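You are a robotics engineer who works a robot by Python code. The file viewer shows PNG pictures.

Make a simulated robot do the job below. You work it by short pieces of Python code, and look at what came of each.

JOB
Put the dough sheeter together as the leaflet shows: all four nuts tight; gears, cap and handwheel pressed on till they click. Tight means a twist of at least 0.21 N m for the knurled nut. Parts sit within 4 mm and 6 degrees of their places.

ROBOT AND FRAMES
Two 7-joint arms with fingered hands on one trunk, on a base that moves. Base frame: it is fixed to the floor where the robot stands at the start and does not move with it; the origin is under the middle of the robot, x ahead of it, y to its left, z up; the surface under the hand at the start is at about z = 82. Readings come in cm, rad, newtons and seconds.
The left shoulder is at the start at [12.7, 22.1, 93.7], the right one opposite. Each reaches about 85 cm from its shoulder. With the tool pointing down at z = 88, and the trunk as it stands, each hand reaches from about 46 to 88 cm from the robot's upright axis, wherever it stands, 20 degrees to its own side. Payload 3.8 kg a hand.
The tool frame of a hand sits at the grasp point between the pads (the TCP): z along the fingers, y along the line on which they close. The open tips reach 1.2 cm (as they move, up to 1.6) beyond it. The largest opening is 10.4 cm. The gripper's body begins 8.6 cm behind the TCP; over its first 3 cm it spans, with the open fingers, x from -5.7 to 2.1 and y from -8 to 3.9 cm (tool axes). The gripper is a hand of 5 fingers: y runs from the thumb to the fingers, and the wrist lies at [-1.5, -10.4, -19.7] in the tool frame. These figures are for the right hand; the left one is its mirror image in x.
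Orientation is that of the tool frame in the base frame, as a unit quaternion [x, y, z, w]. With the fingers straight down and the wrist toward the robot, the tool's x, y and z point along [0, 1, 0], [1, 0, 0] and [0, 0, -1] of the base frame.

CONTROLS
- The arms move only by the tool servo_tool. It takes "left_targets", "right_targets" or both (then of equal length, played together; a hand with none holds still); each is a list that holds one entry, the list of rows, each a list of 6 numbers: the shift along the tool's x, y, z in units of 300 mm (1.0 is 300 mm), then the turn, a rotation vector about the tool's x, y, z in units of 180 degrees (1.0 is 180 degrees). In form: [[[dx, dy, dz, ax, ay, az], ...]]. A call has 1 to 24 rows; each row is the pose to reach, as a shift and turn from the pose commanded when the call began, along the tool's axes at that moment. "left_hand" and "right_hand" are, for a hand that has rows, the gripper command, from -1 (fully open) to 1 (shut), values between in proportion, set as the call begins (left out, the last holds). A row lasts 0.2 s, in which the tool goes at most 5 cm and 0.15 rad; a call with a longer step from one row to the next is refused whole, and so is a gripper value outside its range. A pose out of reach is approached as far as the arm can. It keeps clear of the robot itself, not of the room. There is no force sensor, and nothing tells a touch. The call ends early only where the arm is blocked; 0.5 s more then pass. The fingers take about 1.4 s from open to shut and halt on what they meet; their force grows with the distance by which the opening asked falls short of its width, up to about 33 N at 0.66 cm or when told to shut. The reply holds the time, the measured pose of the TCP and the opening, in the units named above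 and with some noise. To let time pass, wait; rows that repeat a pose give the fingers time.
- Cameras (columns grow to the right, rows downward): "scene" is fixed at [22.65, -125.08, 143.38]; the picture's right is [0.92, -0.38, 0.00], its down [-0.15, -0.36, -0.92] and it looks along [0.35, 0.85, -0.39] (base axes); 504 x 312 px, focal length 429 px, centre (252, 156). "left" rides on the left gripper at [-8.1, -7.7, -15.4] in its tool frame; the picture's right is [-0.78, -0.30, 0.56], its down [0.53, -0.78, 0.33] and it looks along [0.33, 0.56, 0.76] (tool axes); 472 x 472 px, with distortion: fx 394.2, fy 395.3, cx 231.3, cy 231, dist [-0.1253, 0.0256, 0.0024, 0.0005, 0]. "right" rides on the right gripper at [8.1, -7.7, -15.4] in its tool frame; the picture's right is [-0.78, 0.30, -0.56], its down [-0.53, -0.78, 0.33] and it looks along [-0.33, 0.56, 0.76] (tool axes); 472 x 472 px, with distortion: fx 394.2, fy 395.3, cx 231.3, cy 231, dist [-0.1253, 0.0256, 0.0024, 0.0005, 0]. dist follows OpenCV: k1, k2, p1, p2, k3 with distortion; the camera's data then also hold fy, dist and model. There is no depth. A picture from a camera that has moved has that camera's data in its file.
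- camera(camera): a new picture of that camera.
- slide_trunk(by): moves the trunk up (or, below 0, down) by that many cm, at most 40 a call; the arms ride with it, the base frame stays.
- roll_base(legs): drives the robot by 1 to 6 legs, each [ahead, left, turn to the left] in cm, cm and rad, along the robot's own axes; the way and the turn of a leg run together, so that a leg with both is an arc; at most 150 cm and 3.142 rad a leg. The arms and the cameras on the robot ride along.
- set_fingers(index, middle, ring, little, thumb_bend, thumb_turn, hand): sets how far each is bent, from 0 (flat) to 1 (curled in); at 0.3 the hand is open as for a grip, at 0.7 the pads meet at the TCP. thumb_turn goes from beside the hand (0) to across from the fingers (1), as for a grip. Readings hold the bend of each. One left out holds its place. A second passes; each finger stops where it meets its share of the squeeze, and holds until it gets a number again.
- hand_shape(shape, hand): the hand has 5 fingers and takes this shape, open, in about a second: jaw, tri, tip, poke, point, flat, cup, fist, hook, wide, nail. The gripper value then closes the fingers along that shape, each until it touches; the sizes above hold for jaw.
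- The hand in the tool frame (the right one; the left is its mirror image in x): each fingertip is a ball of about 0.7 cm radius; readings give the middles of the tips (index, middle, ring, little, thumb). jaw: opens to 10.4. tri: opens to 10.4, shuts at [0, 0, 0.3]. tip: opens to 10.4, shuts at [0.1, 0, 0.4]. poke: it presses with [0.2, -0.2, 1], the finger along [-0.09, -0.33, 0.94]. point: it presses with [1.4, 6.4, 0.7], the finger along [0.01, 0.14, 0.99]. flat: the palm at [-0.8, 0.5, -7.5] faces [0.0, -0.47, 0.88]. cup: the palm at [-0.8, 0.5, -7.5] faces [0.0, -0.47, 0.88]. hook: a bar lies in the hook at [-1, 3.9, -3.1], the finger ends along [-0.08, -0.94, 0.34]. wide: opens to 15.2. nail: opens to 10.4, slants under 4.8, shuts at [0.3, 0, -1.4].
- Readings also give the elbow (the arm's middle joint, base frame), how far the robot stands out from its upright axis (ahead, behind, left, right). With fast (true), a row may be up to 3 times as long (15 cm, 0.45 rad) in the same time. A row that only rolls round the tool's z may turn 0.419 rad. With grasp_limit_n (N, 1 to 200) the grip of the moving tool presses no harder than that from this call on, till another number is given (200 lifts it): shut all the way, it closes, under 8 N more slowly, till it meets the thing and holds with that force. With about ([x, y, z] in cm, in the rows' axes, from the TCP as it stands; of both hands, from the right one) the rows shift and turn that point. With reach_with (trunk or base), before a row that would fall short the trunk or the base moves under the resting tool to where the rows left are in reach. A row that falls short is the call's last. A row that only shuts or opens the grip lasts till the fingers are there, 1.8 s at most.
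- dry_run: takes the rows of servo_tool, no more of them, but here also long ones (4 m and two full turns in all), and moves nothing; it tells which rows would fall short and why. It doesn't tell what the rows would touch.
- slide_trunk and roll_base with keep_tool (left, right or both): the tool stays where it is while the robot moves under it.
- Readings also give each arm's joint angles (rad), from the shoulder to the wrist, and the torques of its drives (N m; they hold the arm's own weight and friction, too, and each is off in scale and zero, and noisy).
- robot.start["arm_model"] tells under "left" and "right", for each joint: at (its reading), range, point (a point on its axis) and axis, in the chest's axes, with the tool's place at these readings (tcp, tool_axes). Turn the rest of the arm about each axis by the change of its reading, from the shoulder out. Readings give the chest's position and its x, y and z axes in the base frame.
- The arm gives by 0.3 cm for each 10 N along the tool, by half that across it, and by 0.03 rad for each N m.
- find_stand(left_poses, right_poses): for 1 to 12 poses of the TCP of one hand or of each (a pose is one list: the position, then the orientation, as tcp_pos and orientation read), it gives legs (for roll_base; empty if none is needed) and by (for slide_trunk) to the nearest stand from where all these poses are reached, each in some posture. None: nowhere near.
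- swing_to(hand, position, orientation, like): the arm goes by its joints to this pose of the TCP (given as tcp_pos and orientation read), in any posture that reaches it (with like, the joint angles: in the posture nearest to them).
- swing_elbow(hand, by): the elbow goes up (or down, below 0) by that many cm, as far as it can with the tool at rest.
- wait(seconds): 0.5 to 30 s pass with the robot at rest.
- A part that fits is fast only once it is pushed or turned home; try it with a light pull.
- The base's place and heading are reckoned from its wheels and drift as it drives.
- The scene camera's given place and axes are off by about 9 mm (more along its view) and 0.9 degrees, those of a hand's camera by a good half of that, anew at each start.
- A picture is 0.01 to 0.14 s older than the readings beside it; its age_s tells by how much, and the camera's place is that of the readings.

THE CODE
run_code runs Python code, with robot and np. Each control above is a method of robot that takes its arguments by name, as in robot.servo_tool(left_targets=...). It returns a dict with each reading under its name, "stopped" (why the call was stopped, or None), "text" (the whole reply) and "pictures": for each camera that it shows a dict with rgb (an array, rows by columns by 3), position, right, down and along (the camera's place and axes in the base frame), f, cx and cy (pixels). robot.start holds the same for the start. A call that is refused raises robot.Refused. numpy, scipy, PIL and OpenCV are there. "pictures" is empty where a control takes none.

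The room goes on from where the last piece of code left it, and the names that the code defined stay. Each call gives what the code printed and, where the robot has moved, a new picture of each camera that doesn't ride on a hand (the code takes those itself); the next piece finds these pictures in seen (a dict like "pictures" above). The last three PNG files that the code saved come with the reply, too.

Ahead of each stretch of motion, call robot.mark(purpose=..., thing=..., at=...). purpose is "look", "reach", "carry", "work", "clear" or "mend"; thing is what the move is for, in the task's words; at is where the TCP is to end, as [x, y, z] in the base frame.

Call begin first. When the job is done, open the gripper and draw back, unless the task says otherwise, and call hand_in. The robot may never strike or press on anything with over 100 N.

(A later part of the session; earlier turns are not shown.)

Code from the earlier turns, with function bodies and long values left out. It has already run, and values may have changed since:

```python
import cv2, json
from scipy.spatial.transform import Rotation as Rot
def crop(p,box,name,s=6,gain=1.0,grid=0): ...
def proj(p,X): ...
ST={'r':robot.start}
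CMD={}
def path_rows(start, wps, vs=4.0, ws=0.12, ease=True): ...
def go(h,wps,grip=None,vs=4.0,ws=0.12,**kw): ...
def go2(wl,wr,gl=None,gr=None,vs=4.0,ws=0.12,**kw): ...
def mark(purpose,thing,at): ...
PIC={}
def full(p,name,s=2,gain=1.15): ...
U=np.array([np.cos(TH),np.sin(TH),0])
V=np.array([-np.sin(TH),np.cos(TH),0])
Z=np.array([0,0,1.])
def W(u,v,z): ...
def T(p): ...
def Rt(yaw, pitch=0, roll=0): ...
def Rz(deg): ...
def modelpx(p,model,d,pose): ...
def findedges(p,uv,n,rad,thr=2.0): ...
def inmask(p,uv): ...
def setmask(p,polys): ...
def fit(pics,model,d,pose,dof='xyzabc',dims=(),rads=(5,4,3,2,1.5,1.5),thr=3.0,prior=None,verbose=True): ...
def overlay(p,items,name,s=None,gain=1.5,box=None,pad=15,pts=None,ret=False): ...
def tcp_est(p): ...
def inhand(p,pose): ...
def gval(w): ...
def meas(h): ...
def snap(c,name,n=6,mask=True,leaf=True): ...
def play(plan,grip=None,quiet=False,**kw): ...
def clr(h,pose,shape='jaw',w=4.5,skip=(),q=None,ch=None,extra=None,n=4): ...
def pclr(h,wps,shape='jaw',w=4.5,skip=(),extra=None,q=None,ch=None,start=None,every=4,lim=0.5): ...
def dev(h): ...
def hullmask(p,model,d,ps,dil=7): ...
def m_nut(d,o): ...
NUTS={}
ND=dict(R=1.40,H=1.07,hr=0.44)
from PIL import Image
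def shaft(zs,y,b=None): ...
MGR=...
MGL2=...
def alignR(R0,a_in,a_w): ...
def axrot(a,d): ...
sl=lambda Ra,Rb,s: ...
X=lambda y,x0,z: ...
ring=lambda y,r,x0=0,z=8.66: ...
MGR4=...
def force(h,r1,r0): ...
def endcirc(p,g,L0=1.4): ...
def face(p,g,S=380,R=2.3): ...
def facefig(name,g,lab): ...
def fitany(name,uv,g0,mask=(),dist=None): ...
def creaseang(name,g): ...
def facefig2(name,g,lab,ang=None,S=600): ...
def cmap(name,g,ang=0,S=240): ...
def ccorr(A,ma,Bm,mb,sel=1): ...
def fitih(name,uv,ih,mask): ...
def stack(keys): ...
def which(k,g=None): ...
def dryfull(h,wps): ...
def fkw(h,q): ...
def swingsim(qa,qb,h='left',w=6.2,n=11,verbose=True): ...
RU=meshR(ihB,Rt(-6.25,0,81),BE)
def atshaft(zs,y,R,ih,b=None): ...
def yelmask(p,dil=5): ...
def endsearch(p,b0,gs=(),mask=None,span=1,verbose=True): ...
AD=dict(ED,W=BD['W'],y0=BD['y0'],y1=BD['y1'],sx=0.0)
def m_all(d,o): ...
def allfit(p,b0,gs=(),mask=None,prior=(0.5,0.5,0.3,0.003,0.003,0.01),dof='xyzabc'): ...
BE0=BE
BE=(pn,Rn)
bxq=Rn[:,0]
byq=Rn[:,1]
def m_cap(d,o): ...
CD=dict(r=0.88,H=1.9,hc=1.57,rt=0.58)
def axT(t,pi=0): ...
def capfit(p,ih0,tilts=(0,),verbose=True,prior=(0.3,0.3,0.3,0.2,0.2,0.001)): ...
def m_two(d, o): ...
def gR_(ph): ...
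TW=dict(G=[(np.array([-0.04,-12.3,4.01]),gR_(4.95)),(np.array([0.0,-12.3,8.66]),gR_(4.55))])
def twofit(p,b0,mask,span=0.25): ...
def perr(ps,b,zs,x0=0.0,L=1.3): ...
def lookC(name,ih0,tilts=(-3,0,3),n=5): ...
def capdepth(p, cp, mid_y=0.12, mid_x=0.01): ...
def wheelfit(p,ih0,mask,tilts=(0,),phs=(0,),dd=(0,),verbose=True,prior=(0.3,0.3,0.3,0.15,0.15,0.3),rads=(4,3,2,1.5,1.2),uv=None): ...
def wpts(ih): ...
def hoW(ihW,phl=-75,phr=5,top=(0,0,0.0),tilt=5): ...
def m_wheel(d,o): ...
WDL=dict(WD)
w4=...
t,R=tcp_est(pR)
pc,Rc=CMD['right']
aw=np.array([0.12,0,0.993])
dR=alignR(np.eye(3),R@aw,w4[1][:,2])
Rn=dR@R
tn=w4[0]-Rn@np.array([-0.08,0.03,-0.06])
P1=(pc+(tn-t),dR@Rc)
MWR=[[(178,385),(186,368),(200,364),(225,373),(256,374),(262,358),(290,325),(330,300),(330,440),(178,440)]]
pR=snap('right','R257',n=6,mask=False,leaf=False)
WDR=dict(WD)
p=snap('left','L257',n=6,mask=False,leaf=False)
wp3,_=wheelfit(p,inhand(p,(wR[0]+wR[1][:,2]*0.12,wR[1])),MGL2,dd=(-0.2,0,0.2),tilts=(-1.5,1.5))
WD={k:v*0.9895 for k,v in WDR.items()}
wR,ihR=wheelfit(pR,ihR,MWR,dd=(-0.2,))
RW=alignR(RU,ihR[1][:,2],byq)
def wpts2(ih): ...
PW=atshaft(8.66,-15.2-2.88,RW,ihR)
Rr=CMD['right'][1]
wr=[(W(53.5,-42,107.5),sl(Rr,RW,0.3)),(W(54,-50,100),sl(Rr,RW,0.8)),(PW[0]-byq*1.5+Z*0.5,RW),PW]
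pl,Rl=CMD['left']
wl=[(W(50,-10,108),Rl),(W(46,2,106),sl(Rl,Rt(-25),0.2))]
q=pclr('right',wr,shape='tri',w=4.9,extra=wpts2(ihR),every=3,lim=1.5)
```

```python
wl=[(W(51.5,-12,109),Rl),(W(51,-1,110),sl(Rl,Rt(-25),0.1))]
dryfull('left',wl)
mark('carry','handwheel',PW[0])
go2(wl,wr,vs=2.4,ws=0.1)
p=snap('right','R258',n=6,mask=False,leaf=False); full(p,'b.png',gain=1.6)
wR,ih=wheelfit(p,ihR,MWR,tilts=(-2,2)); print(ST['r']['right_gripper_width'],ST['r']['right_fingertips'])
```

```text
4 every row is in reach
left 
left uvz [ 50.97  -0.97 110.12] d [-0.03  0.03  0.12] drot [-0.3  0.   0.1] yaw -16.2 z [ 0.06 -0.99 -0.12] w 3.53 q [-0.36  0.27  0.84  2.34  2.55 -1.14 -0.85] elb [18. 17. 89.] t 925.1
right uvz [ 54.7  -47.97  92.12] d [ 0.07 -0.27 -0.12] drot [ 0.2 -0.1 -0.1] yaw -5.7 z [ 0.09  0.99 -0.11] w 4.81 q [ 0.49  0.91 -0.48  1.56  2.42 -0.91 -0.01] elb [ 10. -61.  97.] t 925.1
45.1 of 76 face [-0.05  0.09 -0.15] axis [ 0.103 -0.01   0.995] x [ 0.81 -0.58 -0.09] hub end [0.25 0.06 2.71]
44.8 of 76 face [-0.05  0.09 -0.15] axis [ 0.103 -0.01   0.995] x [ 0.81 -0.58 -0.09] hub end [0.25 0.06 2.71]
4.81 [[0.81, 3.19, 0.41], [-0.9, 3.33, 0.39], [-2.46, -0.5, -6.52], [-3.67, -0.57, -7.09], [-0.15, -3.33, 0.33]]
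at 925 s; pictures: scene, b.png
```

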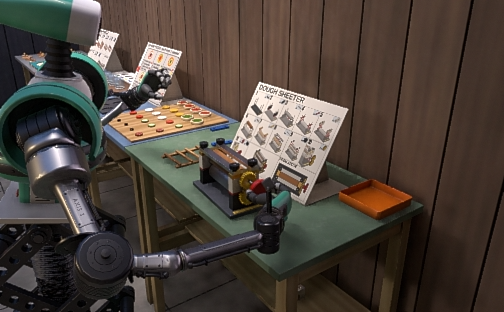

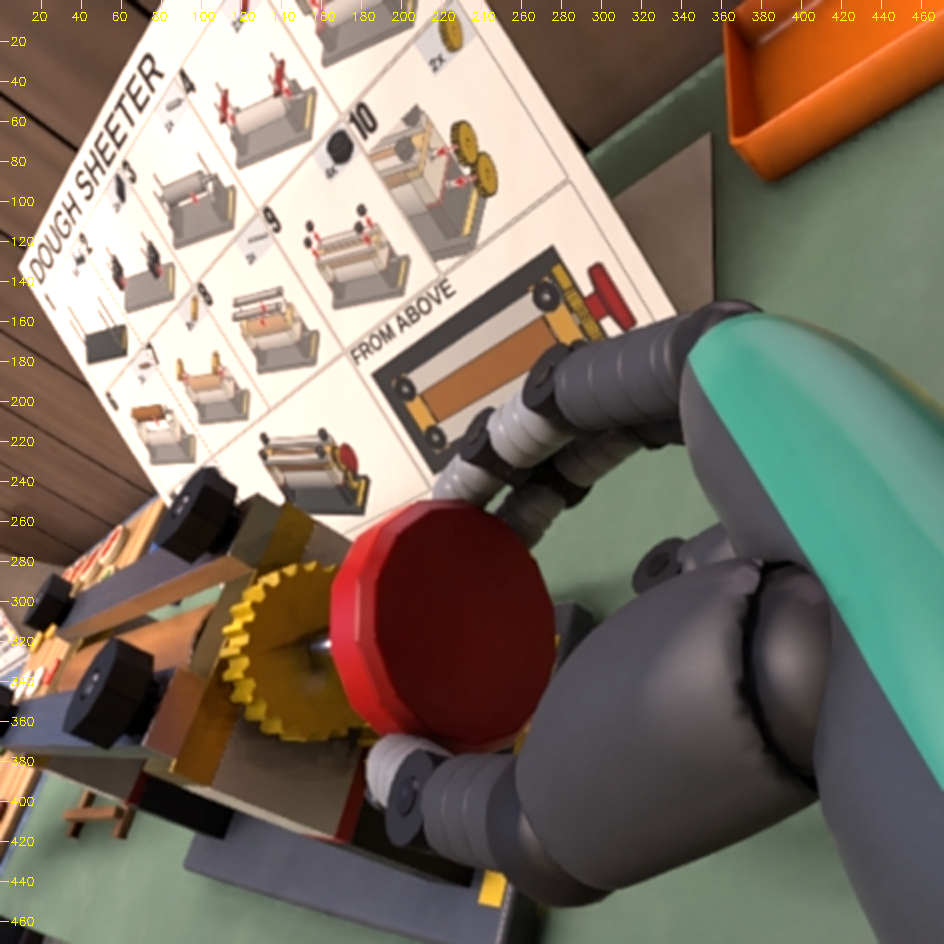

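```python
TB=dict(G=[TW['G'][1]])
def m_allB(d,o):
    E1,v1=m_all(AD,o); E2,v2=m_two(dict(G=[(np.array([d['gx'],d['gy'],8.66]),gR_(d['ph']))]),o)
    # end-face points hidden by the gears
    P=E1[:,:3]
    for zs in (4.01,8.66):
        for y in (-11.1,-12.3):
            s=(y-o[1])/(P[:,1]-o[1]); Q=o+(P-o)*s[:,None]; v1=v1&~((P[:,1]>y)&(np.hypot(Q[:,0],Q[:,2]-zs)<2.6))
    return np.vstack([E1,E2]),np.r_[v1,v2]
DB=dict(gx=0.0,gy=-12.3,ph=4.55)
def lookW(name,ih0,n=6,take=True,fixrot=True):
    p=snap('right',name,n=n,mask=False,leaf=False) if take else PIC[name]
    print('w',ST['r']['right_gripper_width'],'dev',(BE[1].T@(meas('right')[0]-CMD['right'][0])).round(2),ST['r']['right_fingertips'][:2],ST['r']['right_fingertips'][4])
    w_,ih=wheelfit(p,ih0,MWR,tilts=(-1.5,1.5))
    setmask(p,MGR4); p['mask']=p['mask']|hullmask(p,m_wheel,WD,w_,4)
    res=[]
    for dx in (-0.15,0.15):
        for dz in (-0.15,0.15):
            b,d_=fit([p],m_allB,DB,(BE[0]+BE[1]@np.array([dx,0,dz]),BE[1]),'xyzabc',('gy',),rads=(3,2,1.5,1.2),thr=1.3,prior=(0.5,0.5,0.3,0.003,0.003,0.003),verbose=False)
            uv,n_,vis=modelpx(p,m_allB,d_,b); off,ok,g_=findedges(p,uv,n_,1.5,1.3); ok&=vis&~inmask(p,uv); res.append(((np.exp(-off[ok]**2/0.15)*np.clip(g_[ok]/8,0,1)).sum(),b,d_,(vis&~inmask(p,uv)).sum()))
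    res.sort(key=lambda x:-x[0]); sc,b,d_,nv=res[0]
    print('sheeter score %.0f of %d'%(sc,nv),'dstub',(BE[1].T@(shaft(8.66,-13.5,b)-shaft(8.66,-13.5,BE))).round(2),'rot',np.degrees(Rot.from_matrix(BE[1].T@b[1]).as_rotvec()).round(2),'gear face y %.2f'%d_['gy'])
    mouth=(w_[0]+w_[1][:,2]*WD['H'],w_[1]@np.diag([1,-1,-1.])); c,a=perr(mouth,b,8.66,0.0,2.88)
    overlay(p,[(m_allB,d_,b)],'a.png',gain=2.0,box=(80,235,300,470),s=4)
    return p,b,d_,w_,ih,mouth,c,a
p,b2,d_,wR,ih,mouth,c,a=lookW('R258',ih,take=False)
```

```text
w 4.81 dev [ 0.1  -0.26 -0.12] [[0.81, 3.19, 0.41], [-0.9, 3.33, 0.39]] [-0.15, -3.33, 0.33]
45.1 of 76 face [-0.05  0.09 -0.15] axis [ 0.102 -0.01   0.995] x [ 0.81 -0.58 -0.09] hub end [0.25 0.06 2.72]
45.0 of 76 face [-0.05  0.09 -0.14] axis [ 0.102 -0.01   0.995] x [ 0.81 -0.58 -0.09] hub end [0.24 0.07 2.72]
sheeter score 84 of 136 dstub [-0.05 -0.02  0.2 ] rot [-0.21  0.37  0.03] gear face y -12.31
mouth [  0.031 -15.392  -0.188] back [  0.02  -18.272  -0.193] axis [-0.004 -1.    -0.002]
at 925 s; pictures: a.png
```

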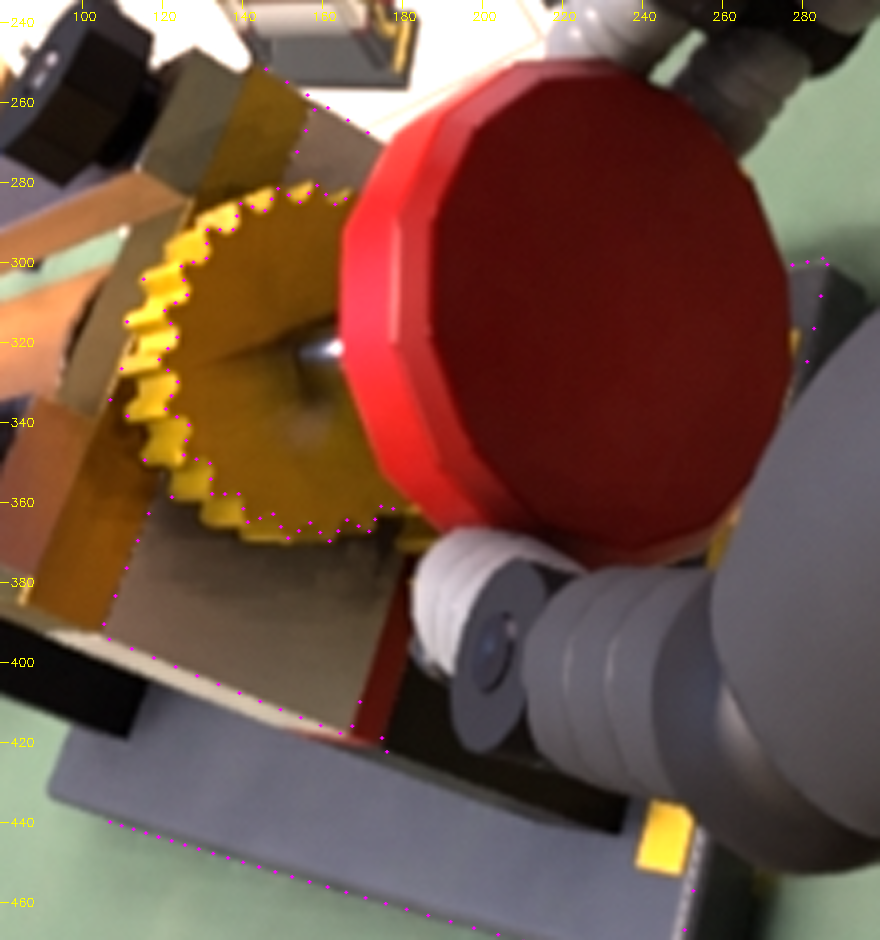

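```python
pc,Rc=CMD['right']
P1=(pc+BE[1]@np.array([-c[0],-13.95-c[1],-c[2]+0.05]),Rc)
mark('work','handwheel',P1[0]+byq*1.9)
go('right',[P1],vs=0.4)
p,b2,d_,wR,ih,mouth,c,a=lookW('R259',ih); rd0=ST['r']
```

```text
right uvz [ 54.61 -46.27  92.4 ] d [-0.11 -0.01 -0.08] drot [ 0.2 -0.1 -0.1] yaw -5.7 z [ 0.09  0.99 -0.11] w 4.81 q [ 0.48  0.91 -0.49  1.61  2.4  -0.86  0.02] elb [ 10. -62.  97.] t 926.4
w 4.81 dev [-0.11 -0.02 -0.08] [[0.81, 3.19, 0.41], [-0.9, 3.33, 0.39]] [-0.15, -3.33, 0.33]
44.6 of 76 face [-0.05  0.1  -0.14] axis [ 0.106 -0.008  0.994] x [ 0.81 -0.58 -0.09] hub end [0.25 0.08 2.73]
44.1 of 76 face [-0.05  0.1  -0.14] axis [ 0.106 -0.007  0.994] x [ 0.81 -0.58 -0.09] hub end [0.25 0.08 2.73]
sheeter score 68 of 115 dstub [0.01 0.05 0.18] rot [-0.13 -0.1  -0.41] gear face y -12.40
mouth [ -0.033 -13.904   0.065] back [ -0.028 -16.784   0.052] axis [ 0.002 -1.    -0.005]
at 926 s; pictures: scene, a.png
```

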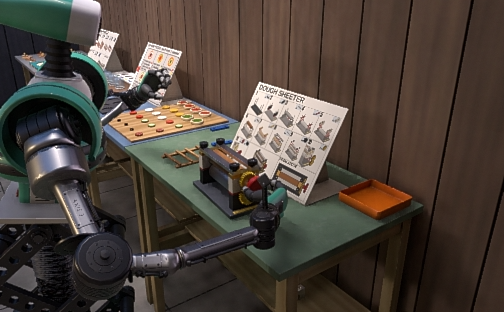

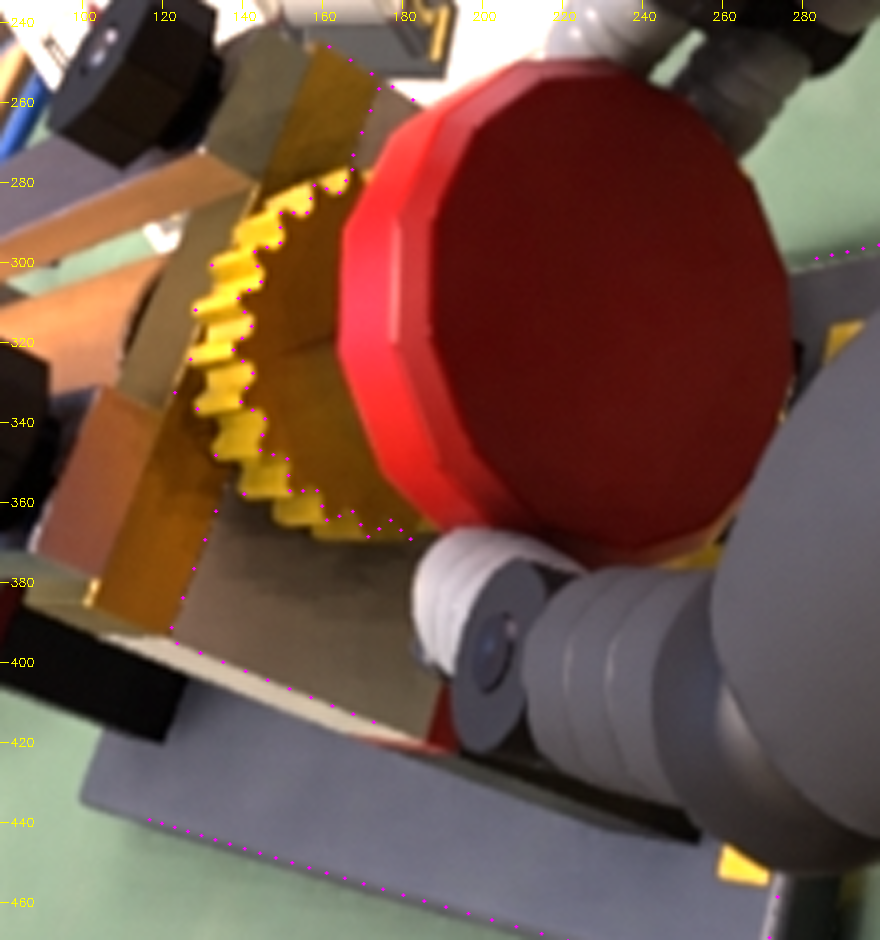

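```python
pc,Rc=CMD['right']
go('right',[(pc+BE[1]@np.array([0.03,1.0,-0.02]),Rc)],vs=0.22)
print('F',force('right',ST['r'],rd0))
p,b2,d_,wR,ih,mouth,c,a=lookW('R260',ih,n=4)
```

```text
right uvz [ 54.86 -45.23  92.38] d [ 0.02  0.04 -0.08] drot [ 0.1 -0.2 -0.3] yaw -5.9 z [ 0.1   0.99 -0.11] w 4.68 q [ 0.48  0.9  -0.5   1.64  2.39 -0.84  0.03] elb [ 10. -61.  96.] t 927.8
F [ 1.3  0.4 -0.3]
w 4.68 dev [ 0.02  0.04 -0.08] [[0.85, 3.13, 0.36], [-0.83, 3.11, 0.48]] [0.03, -3.21, 0.34]
41.3 of 72 face [-0.06  0.05 -0.17] axis [ 0.118 -0.014  0.993] x [ 0.8  -0.59 -0.1 ] hub end [0.28 0.01 2.69]
41.3 of 72 face [-0.06  0.04 -0.17] axis [ 0.118 -0.014  0.993] x [ 0.8  -0.59 -0.1 ] hub end [0.28 0.   2.69]
sheeter score 52 of 102 dstub [-0.05 -0.31  0.12] rot [ 1.46 -0.29 -0.29] gear face y -12.22
mouth [ 3.3000e-02 -1.2582e+01  1.0000e-03] back [  0.048 -15.462   0.035] axis [ 0.005 -1.     0.012]
at 928 s; pictures: scene, a.png
```

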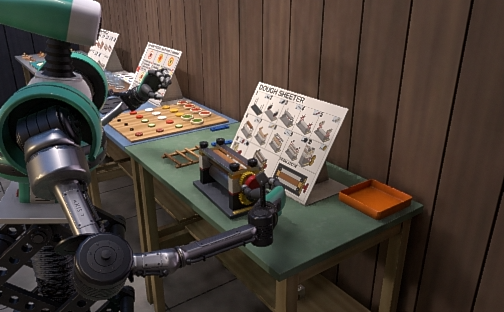

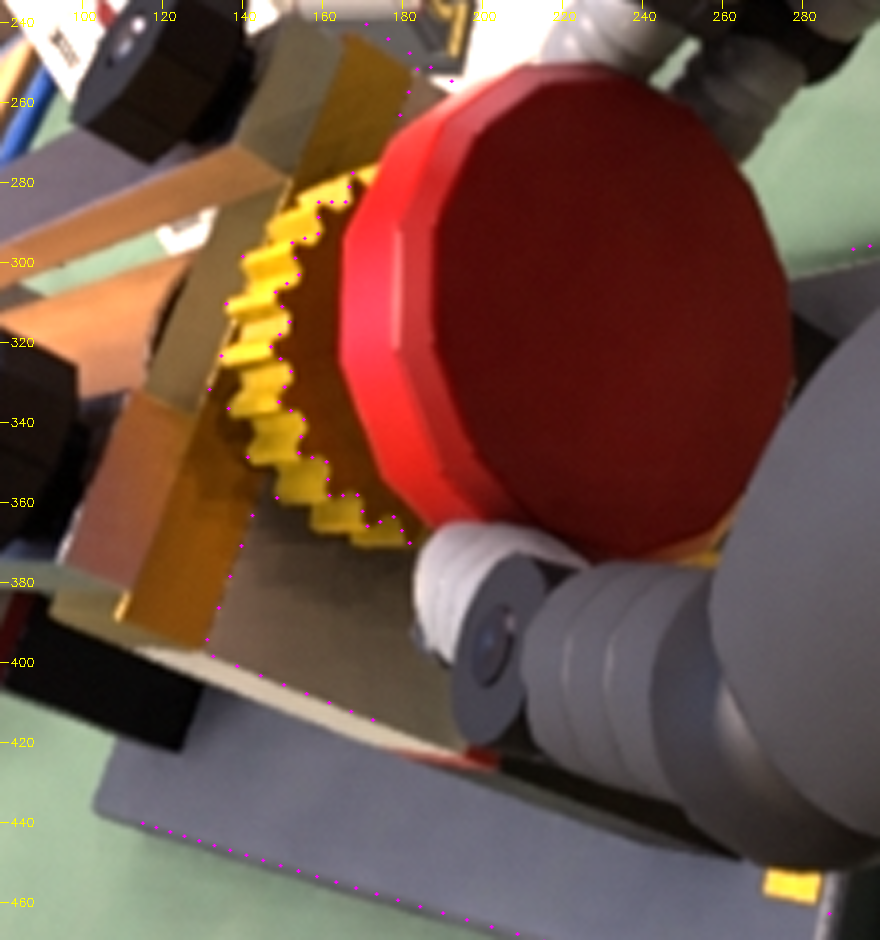

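```python
pc,Rc=CMD['right']; rd0=ST['r']
go('right',[(pc+byq*1.55,Rc),(pc+byq*1.55,Rc)],vs=0.25)
dv=(BE[1].T@(meas('right')[0]-CMD['right'][0])); print('F',force('right',ST['r'],rd0),'dev',dv.round(2),ST['r']['right_fingertips'])
p1=snap('right','R261',n=2,mask=False,leaf=False)
go('right',[(pc+byq*0.88,Rc)],vs=0.35)
print('F',force('right',ST['r'],rd0))
p,b2,d_,wR,ih,mouth,c,a=lookW('R262',ih,n=4)
crop(p1,(80,235,300,470),'b.png',s=4,gain=2.0,grid=20)
```

```text
right uvz [ 54.9  -44.37  92.33] d [-0.07 -0.65 -0.13] drot [ 0.2 -0.  -0.5] yaw -6.1 z [ 0.1   0.99 -0.1 ] w 4.64 q [ 0.47  0.9  -0.51  1.66  2.37 -0.8   0.04] elb [ 10. -61.  96.] t 929.5
F [ 1.4 12.1 -1.3] dev [-0.01 -0.66 -0.13] [[0.89, 2.97, 0.39], [-0.72, 3.12, 0.42], [-2.58, -0.41, -6.57], [-3.62, -0.61, -7.1], [-0.11, -3.21, 0.29]]
right uvz [ 54.97 -44.35  92.44] d [ 0.06  0.04 -0.02] drot [ 0.1 -0.  -0.2] yaw -5.8 z [ 0.1   0.99 -0.11] w 4.65 q [ 0.47  0.9  -0.5   1.66  2.38 -0.82  0.04] elb [ 10. -61.  96.] t 930.4
F [-0.1  3.4 -1.7]
w 4.65 dev [ 0.05  0.05 -0.02] [[0.86, 3.11, 0.45], [-0.72, 3.12, 0.42]] [0.01, -3.14, 0.36]
42.5 of 73 face [-0.08  0.07 -0.13] axis [ 0.114 -0.011  0.993] x [ 0.79 -0.6  -0.1 ] hub end [0.25 0.04 2.73]
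41.9 of 73 face [-0.07  0.07 -0.13] axis [ 0.113 -0.011  0.994] x [ 0.79 -0.6  -0.1 ] hub end [0.25 0.04 2.73]
sheeter score 51 of 90 dstub [ 0.04 -0.02  0.06] rot [0.03 0.15 0.19] gear face y -11.95
mouth [ -0.015 -11.958   0.05 ] back [ -0.035 -14.837   0.019] axis [-0.007 -1.    -0.011]
at 930 s; pictures: scene, a.png, b.png
```

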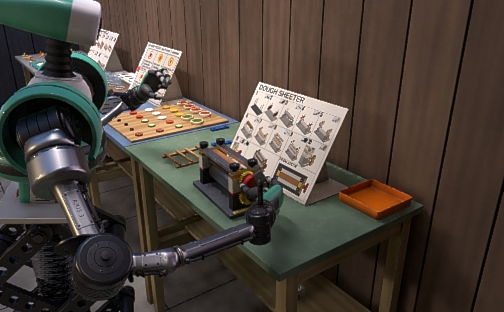

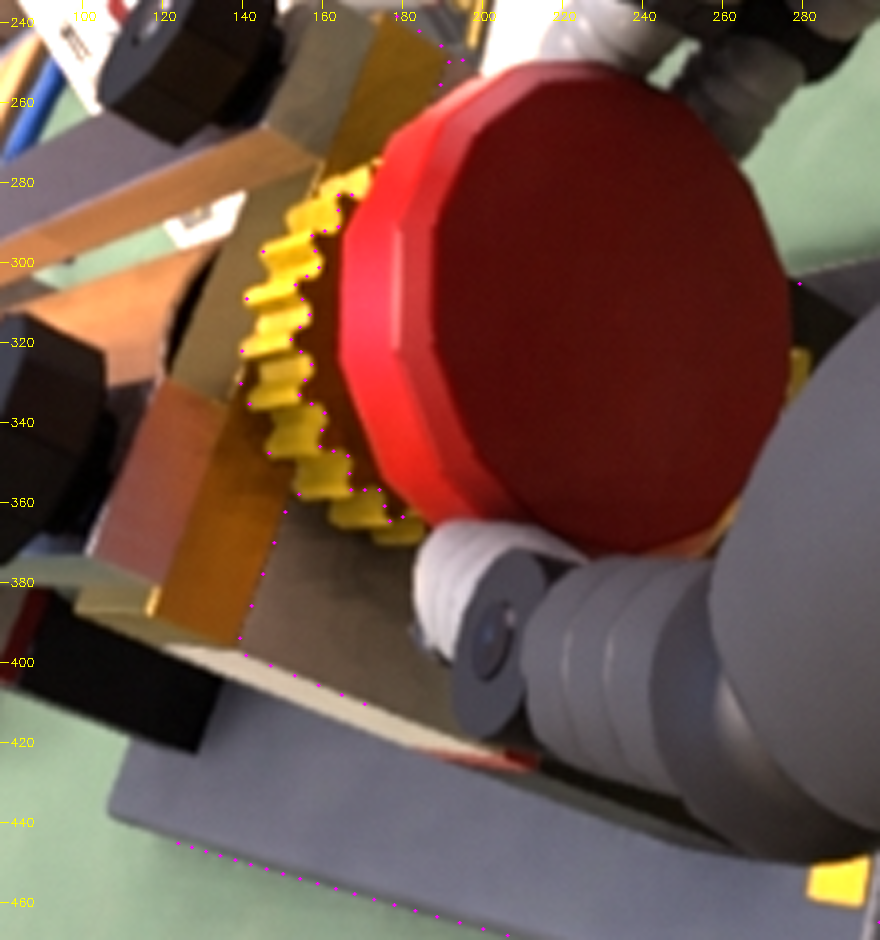

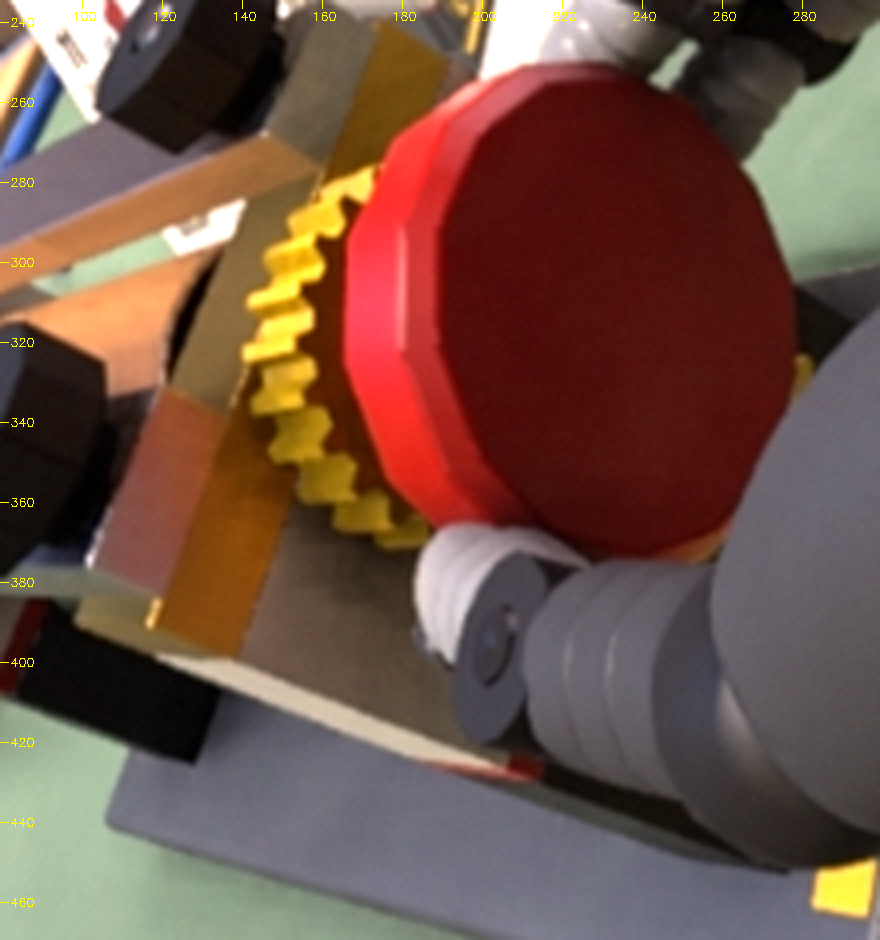

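```python
pc,Rc=CMD['right']; pH=pc.copy(); rd1=ST['r']
go('right',[(pc-byq*0.85,Rc)],vs=0.22)
dv=(BE[1].T@(meas('right')[0]-CMD['right'][0])); print('F',force('right',ST['r'],rd0),force('right',ST['r'],rd1),'dev',dv.round(2),ST['r']['right_fingertips'])
p2=snap('right','R263',n=2,mask=False,leaf=False)
crop(p2,(80,235,300,470),'b.png',s=4,gain=2.0,grid=20)
```

```text
right uvz [ 54.84 -44.96  92.29] d [-0.    0.28 -0.17] drot [ 0.3 -0.1 -0. ] yaw -5.6 z [ 0.09  0.99 -0.1 ] w 4.65 q [ 0.47  0.89 -0.49  1.64  2.38 -0.84  0.03] elb [ 10. -61.  96.] t 931.4
F [ 3.6 -4.1 -0.9] [ 3.8 -7.4  0.8] dev [-0.02  0.28 -0.17] [[0.86, 3.11, 0.45], [-0.72, 3.12, 0.42], [-2.58, -0.41, -6.57], [-3.62, -0.61, -7.1], [-0.01, -3.19, 0.33]]
at 931 s; pictures: scene, b.png
```

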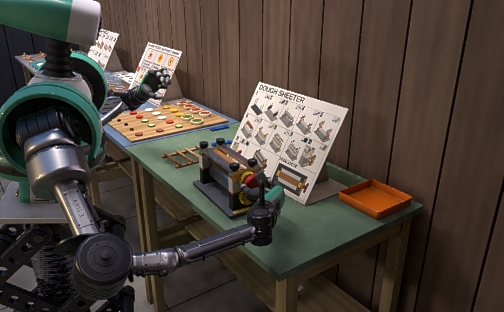

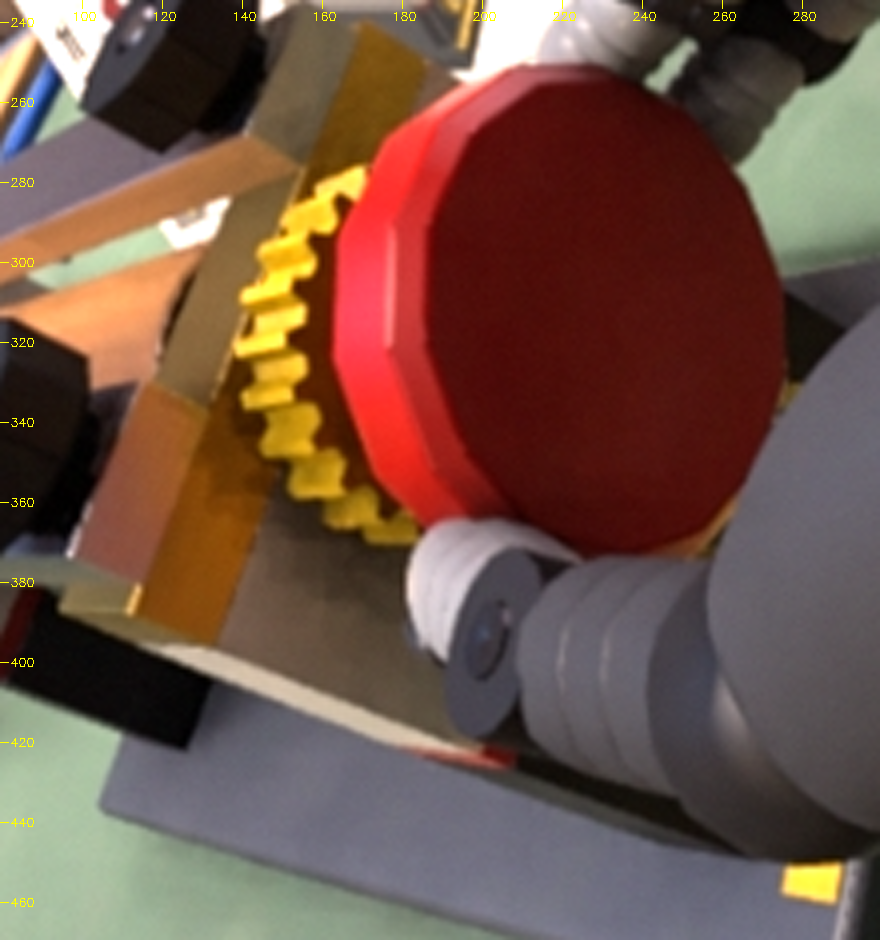

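```python
pm=pH-byq*0.28
go('right',[(pm,Rc)],vs=0.35)
pe=pm-byq*6+Z*1.5
mark('clear','handwheel',pe)
play({'right':[(pm,Rc)]*3+path_rows((pm,Rc),[(pm-byq*2.5,Rc),(pe,Rc)],1.2,0.1)},{'right':gval(7.4)},grasp_limit_n=200)
p=snap('right','R264',n=6,mask=False,leaf=False); full(p,'b.png',gain=1.6)
s=snap('scene','S264'); crop(s,(180,125,290,230),'a.png',s=9,gain=1.4)
```

```text
right uvz [ 54.71 -44.68  92.34] d [-0.18 -0.01 -0.12] drot [ 0.1 -0.  -0.2] yaw -5.8 z [ 0.1   0.99 -0.11] w 4.66 q [ 0.47  0.9  -0.49  1.65  2.37 -0.82  0.04] elb [ 10. -61.  96.] t 932.7
right uvz [ 54.17 -50.43  94.  ] d [-0.2   0.21  0.04] drot [ 0.1 -0.  -0.2] yaw -5.8 z [ 0.1   0.99 -0.11] w 7.48 q [ 0.51  0.94 -0.45  1.53  2.44 -0.96  0.01] elb [ 10. -62.  98.] t 936.2
at 936 s; pictures: scene, b.png, a.png
```

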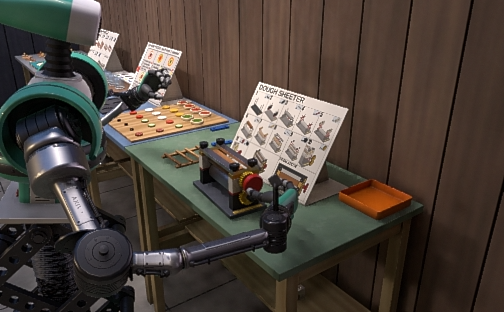

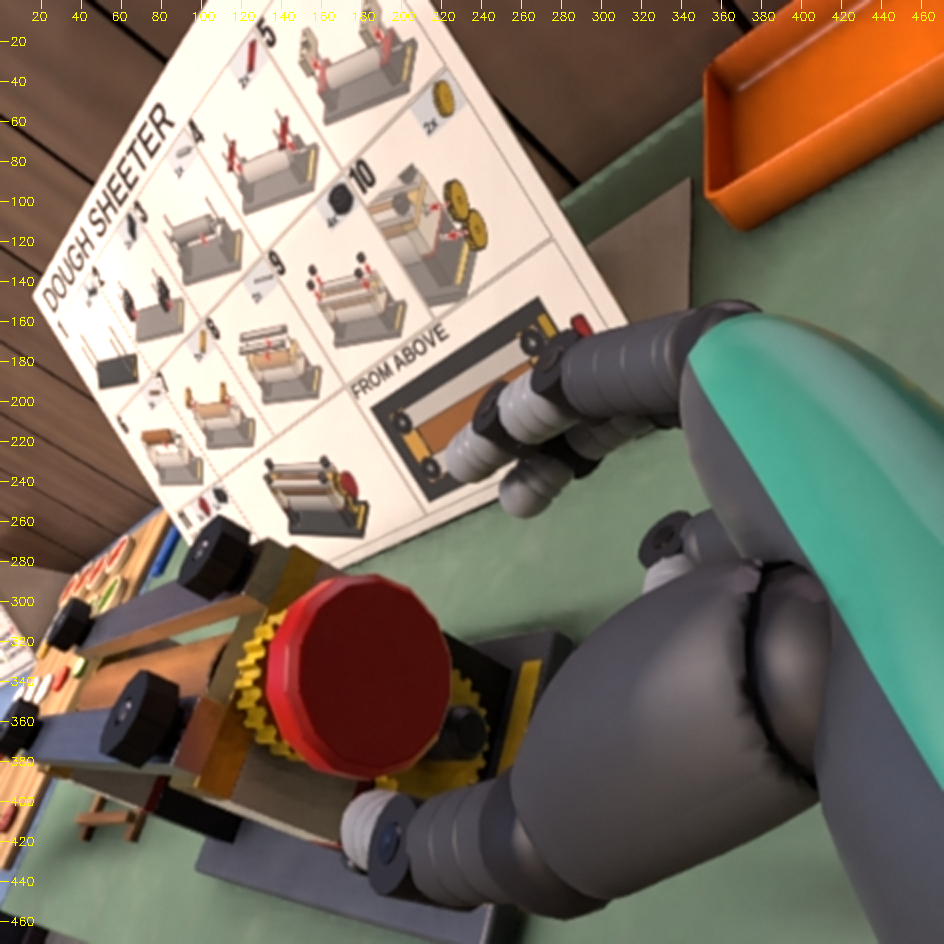

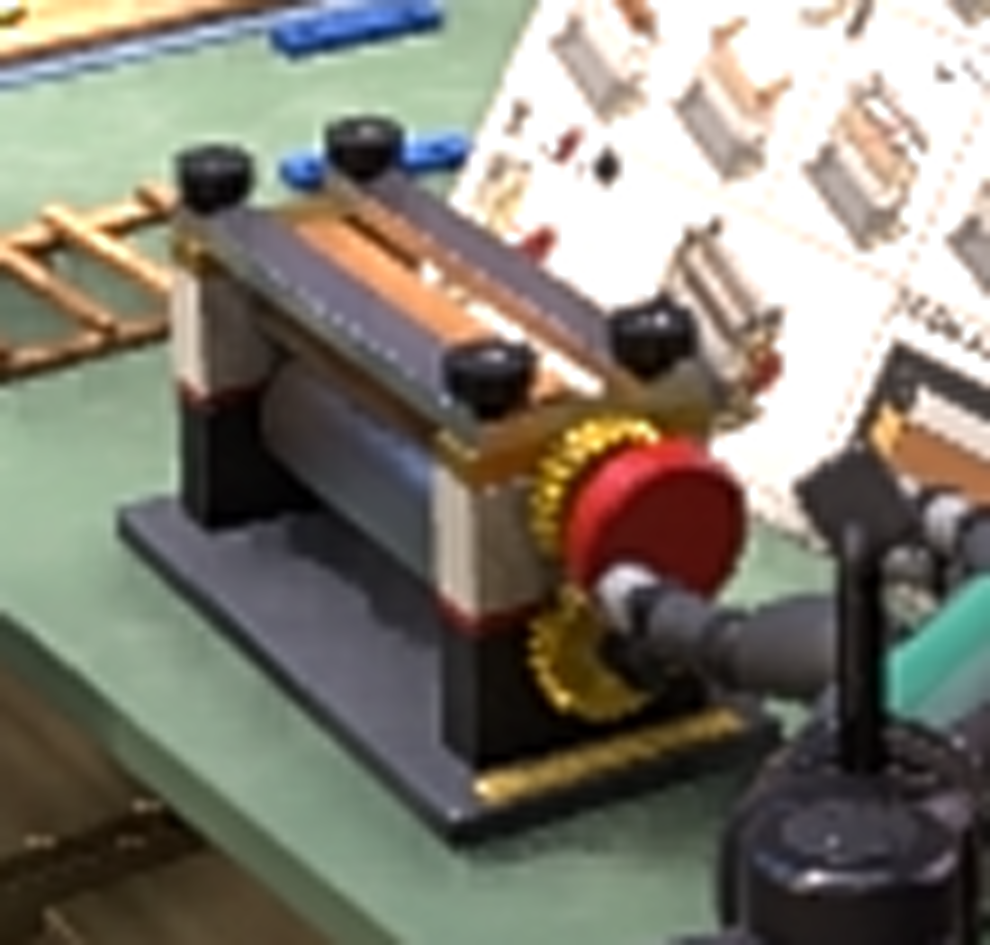

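```python
w0=(shaft(8.66,-12.2-2.88,BE),wR[1])
wf_,_=wheelfit(p,inhand(p,w0),MGR,dd=(-0.15,0.15))
setmask(p,MGR); p['mask']=p['mask']|hullmask(p,m_wheel,WD,wf_,4)
b,d_=fit([p],m_allB,dict(DB,gy=-12.2),BE,'xyzabc',('gy',),rads=(3,2,1.5,1.2),thr=1.3,prior=(0.5,0.5,0.3,0.003,0.003,0.003),verbose=False)
print('upper gear face y',d_['gy'],(BE[1].T@(shaft(8.66,-13.5,b)-shaft(8.66,-13.5,BE))).round(2))
perr((wf_[0]+wf_[1][:,2]*WD['H'],wf_[1]@np.diag([1,-1,-1.])),b,8.66,0,2.88)
overlay(p,[(m_allB,d_,b),(m_cap,CD,(shaft(4.01,-12.25,b)-bxq*0.04,b[1]@gR_(0)))],'a.png',gain=2.0,box=(80,250,300,470),s=4)
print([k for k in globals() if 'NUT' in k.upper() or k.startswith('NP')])
print([k for k in PIC if k.startswith('S')][-12:])
```

```text
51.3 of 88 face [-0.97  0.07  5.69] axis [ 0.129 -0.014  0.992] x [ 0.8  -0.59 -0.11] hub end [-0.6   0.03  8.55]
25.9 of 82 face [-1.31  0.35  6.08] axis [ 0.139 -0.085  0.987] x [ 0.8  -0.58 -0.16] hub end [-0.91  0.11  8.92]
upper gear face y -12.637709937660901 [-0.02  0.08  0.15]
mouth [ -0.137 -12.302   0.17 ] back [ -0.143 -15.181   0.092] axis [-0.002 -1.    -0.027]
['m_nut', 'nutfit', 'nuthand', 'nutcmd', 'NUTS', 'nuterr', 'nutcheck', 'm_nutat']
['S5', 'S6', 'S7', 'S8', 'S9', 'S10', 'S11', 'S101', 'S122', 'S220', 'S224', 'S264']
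at 936 s; pictures: a.png
```

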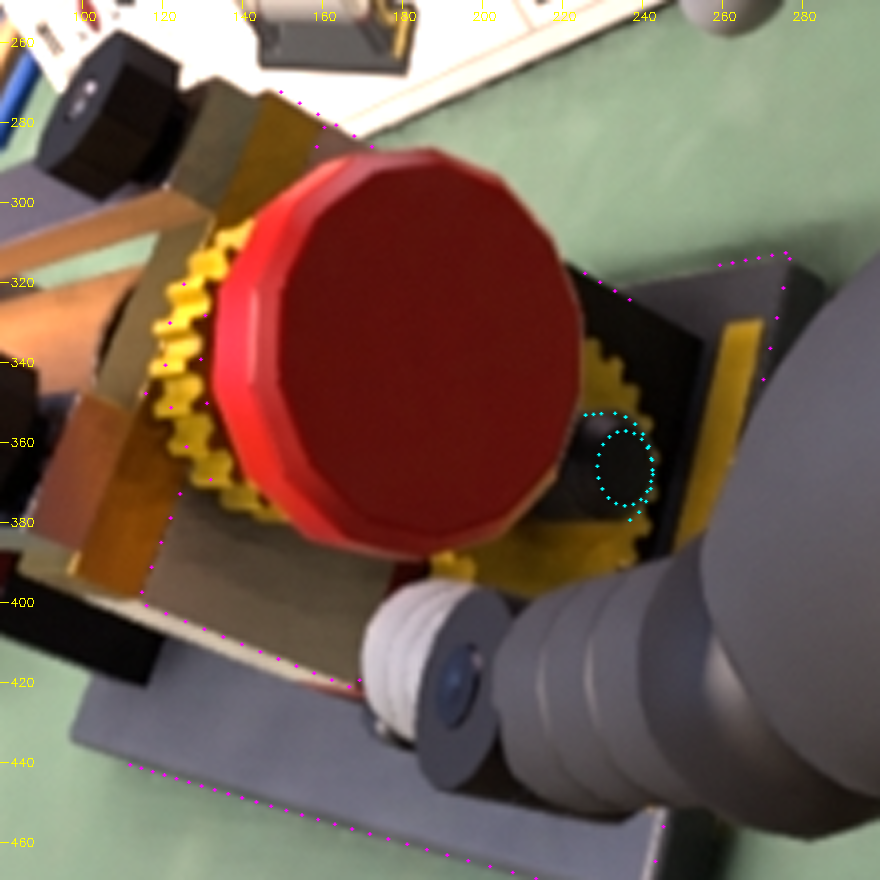

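```python
pc,Rc=CMD['right']; pl,Rl=CMD['left']
pe=W(50,-56,106)
wr=[(pe,Rc)]; wl=[(pl+V*3-U*1,Rl)]
dryfull('right',wr); dryfull('left',wl); pclr('right',wr,shape='tri',w=10,every=3)
mark('clear','handwheel',pe)
go2(wl,wr,gl=-1,gr=-1,vs=2.2,ws=0.1)
p=snap('right','R265',n=6,mask=False,leaf=False); full(p,'b.png',gain=1.5)
pl_=snap('left','L265',n=6,mask=False,leaf=False); full(pl_,'c.png',gain=1.5)
s=snap('scene','S265'); crop(s,(140,80,430,250),'a.png',s=4,gain=1.3)
print(NUTS if len(str(NUTS))<1500 else str(NUTS)[:1500]); print(ND)
```

```text
2 every row is in reach
right 
1 every row is in reach
left 
[ 53.7 -51.4  95.7] [(8.4, 'wood', 'tip'), (8.5, 'table', 'palm'), (8.9, 'gB', 'tip')] e 0.000 jm 0.41
[ 51.9 -53.7 100.8] [(11.7, 'wood', 'tip'), (12.1, 'gB', 'tip'), (12.1, 'nRB', 'tip')] e 0.000 jm 0.34
[ 50. -56. 106.] [(16.1, 'nRB', 'tip'), (16.5, 'wood', 'tip'), (16.6, 'gB', 'tip')] e 0.000 jm 0.27
q [ 0.52  1.19 -0.29  1.62  2.59 -1.06  0.18]
left uvz [ 50.02   2.07 110.03] d [0.02 0.07 0.03] drot [-0.2 -0.   0.2] yaw -16.2 z [ 0.06 -0.99 -0.12] w 10.23 q [-0.34  0.23  0.94  2.3   2.56 -1.25 -0.78] elb [18. 16. 88.] t 938.6
right uvz [ 49.9  -55.88 105.95] d [-0.1   0.12 -0.05] drot [ 0.2 -0.1 -0.1] yaw -5.7 z [ 0.09  0.99 -0.11] w 9.9 q [ 0.46  1.12 -0.17  1.63  2.49 -1.1   0.24] elb [  7. -64. 102.] t 938.6
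{(1, -1): -8.8, (-1, -1): 4.5, (1, 1): 10.5, (-1, 1): -8.5}
{'R': 1.4, 'H': 1.07, 'hr': 0.44}
at 939 s; pictures: scene, b.png, c.png, a.png
```

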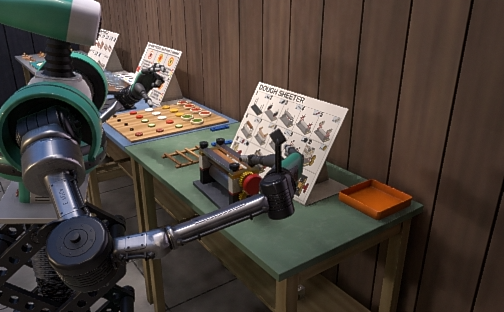

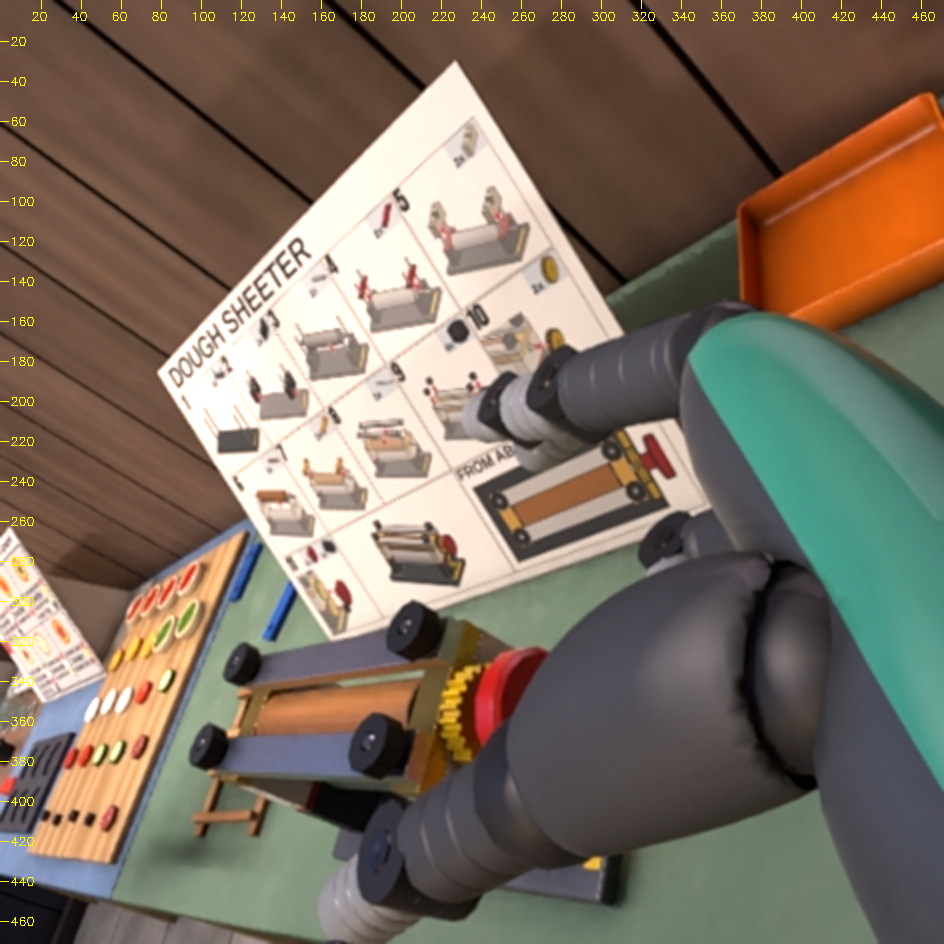

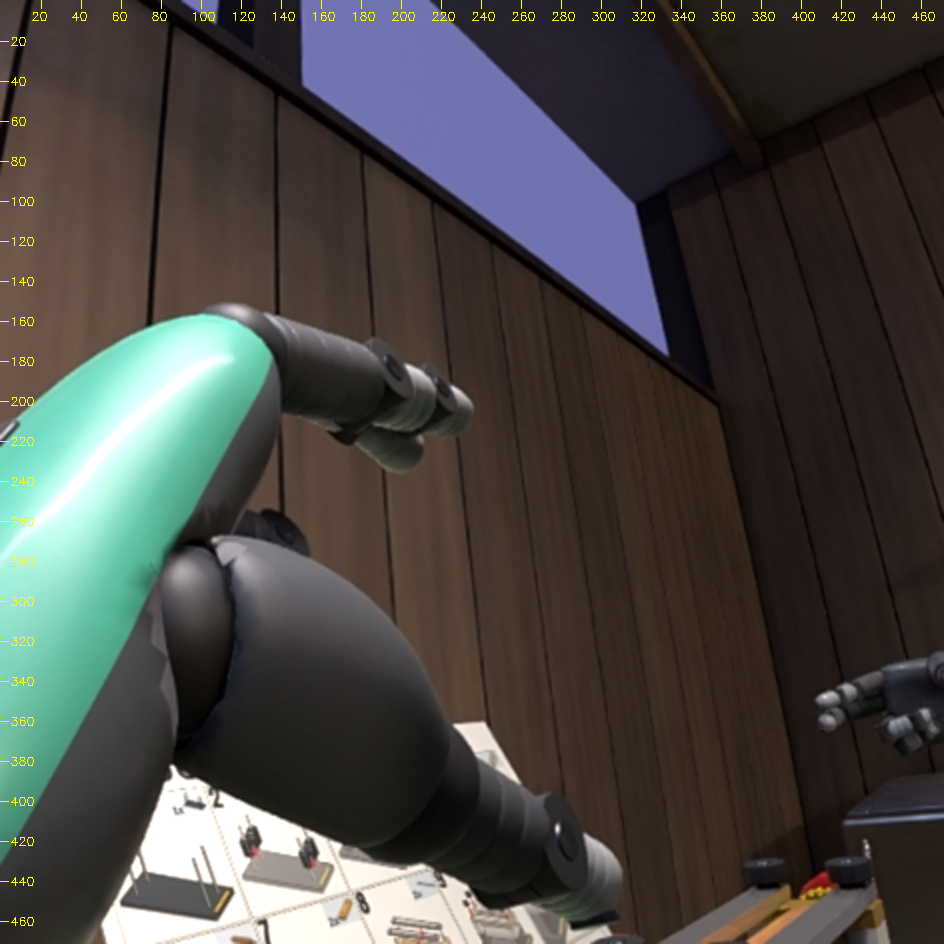

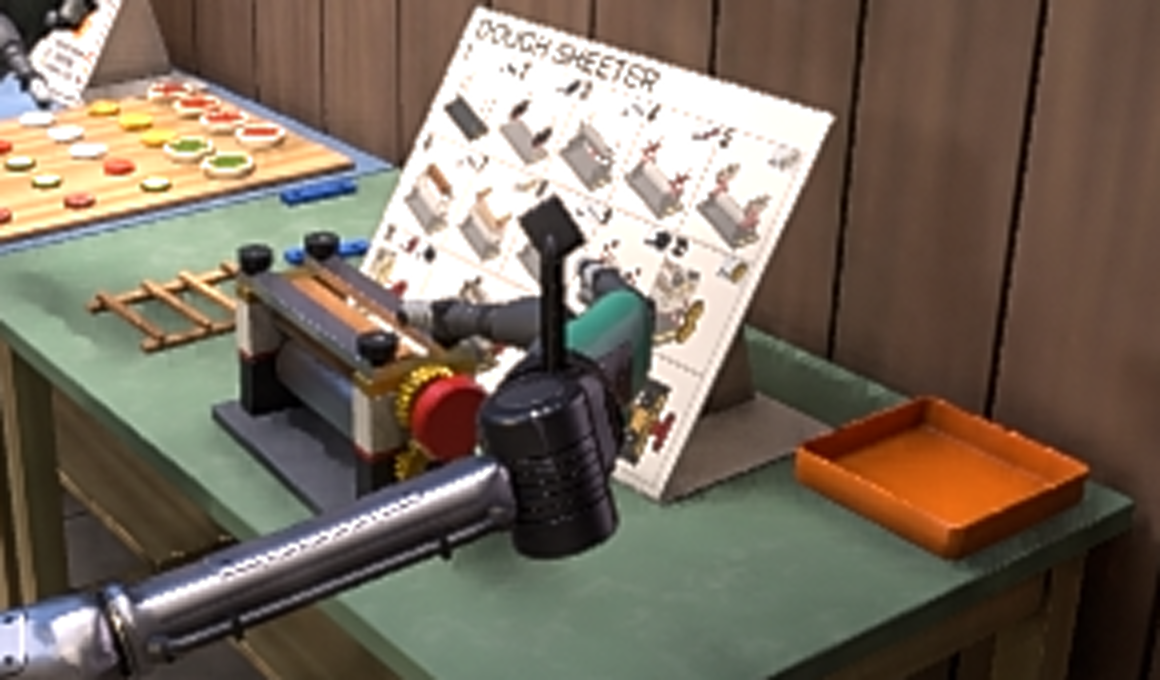

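```python
def nutph(q,b,sx,sy):
    setmask(q,[]); best=None
    for zt in (13.5,13.8):
      for ph in range(0,36,6):
        P=b[0]+b[1]@np.array([sx*2.8,sy*9.5,zt]); uv=np.array(proj(q,P)).ravel()
        if not(20<uv[0]<452 and 20<uv[1]<452): return None
        ps_,_=fit([q],m_nut,ND,(P,b[1]@Rz(ph)),'xyzc',(),rads=(4,3,2,1.5),thr=1.2,prior=(0.3,0.3,0.3,1,1,0.1),verbose=False)
        uv,n,vis=modelpx(q,m_nut,ND,ps_); off,ok,g_=findedges(q,uv,n,1.5,1.2); ok&=vis; sc=(np.exp(-off[ok]**2/0.15)*np.clip(g_[ok]/6,0,1)).sum()
        if best is None or sc>best[0]: best=(sc,ps_,vis.sum())
    Rr_=b[1].T@best[1][1]; return round(best[0]),int(best[2]),round((np.degrees(np.arctan2(Rr_[1,0],Rr_[0,0]))+18)%36-18,1),(b[1].T@(best[1][0]-b[0])).round(2),best[1]
items=[]
for key in NUTS:
    print(key,'noted',NUTS[key])
    for k,b in (('R203',BE0),('L222',BE),('R265',BE)):
        r=nutph(PIC[k],b,*key); print('   ',k,None if r is None else r[:4])
        if k=='R265' and r: items.append((m_nut,ND,r[4]))
overlay(p,items,'a.png',gain=2.0,box=(80,285,250,400),s=6)
s0=[k for k in PIC if PIC[k]['cam']=='scene'][0]; print(s0)
a0=np.asarray(PIC[s0]['rgb']); a1=np.asarray(PIC['S265']['rgb'])
Image.fromarray(cv2.resize(np.vstack([a0[70:250,100:430],a1[70:250,100:430]]).clip(0,255).astype(np.uint8),None,fx=3,fy=3,interpolation=cv2.INTER_CUBIC)).save('b.png')
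```

```text
(1, -1) noted -8.8
    R203 None
    L222 (61, 90, np.float64(-3.4), array([ 2.67, -9.38, 13.33]))
    R265 (60, 90, np.float64(-2.7), array([ 2.87, -9.09, 13.25]))
(-1, -1) noted 4.5
    R203 None
    L222 None
    R265 (59, 90, np.float64(8.7), array([-2.8 , -9.18, 13.32]))
(1, 1) noted 10.5
    R203 (35, 90, np.float64(-16.8), array([ 2.93,  9.8 , 12.91]))
    L222 (65, 90, np.float64(-17.8), array([ 2.77,  9.57, 13.3 ]))
    R265 (56, 90, np.float64(6.6), array([ 2.81,  9.58, 13.46]))
(-1, 1) noted -8.5
    R203 (6, 90, np.float64(-6.1), array([-2.92,  9.6 , 13.8 ]))
    L222 (61, 90, np.float64(-4.3), array([-2.84,  9.62, 13.33]))
    R265 (56, 90, np.float64(7.3), array([-2.77,  9.54, 13.47]))
S0
at 939 s; pictures: a.png, b.png
```

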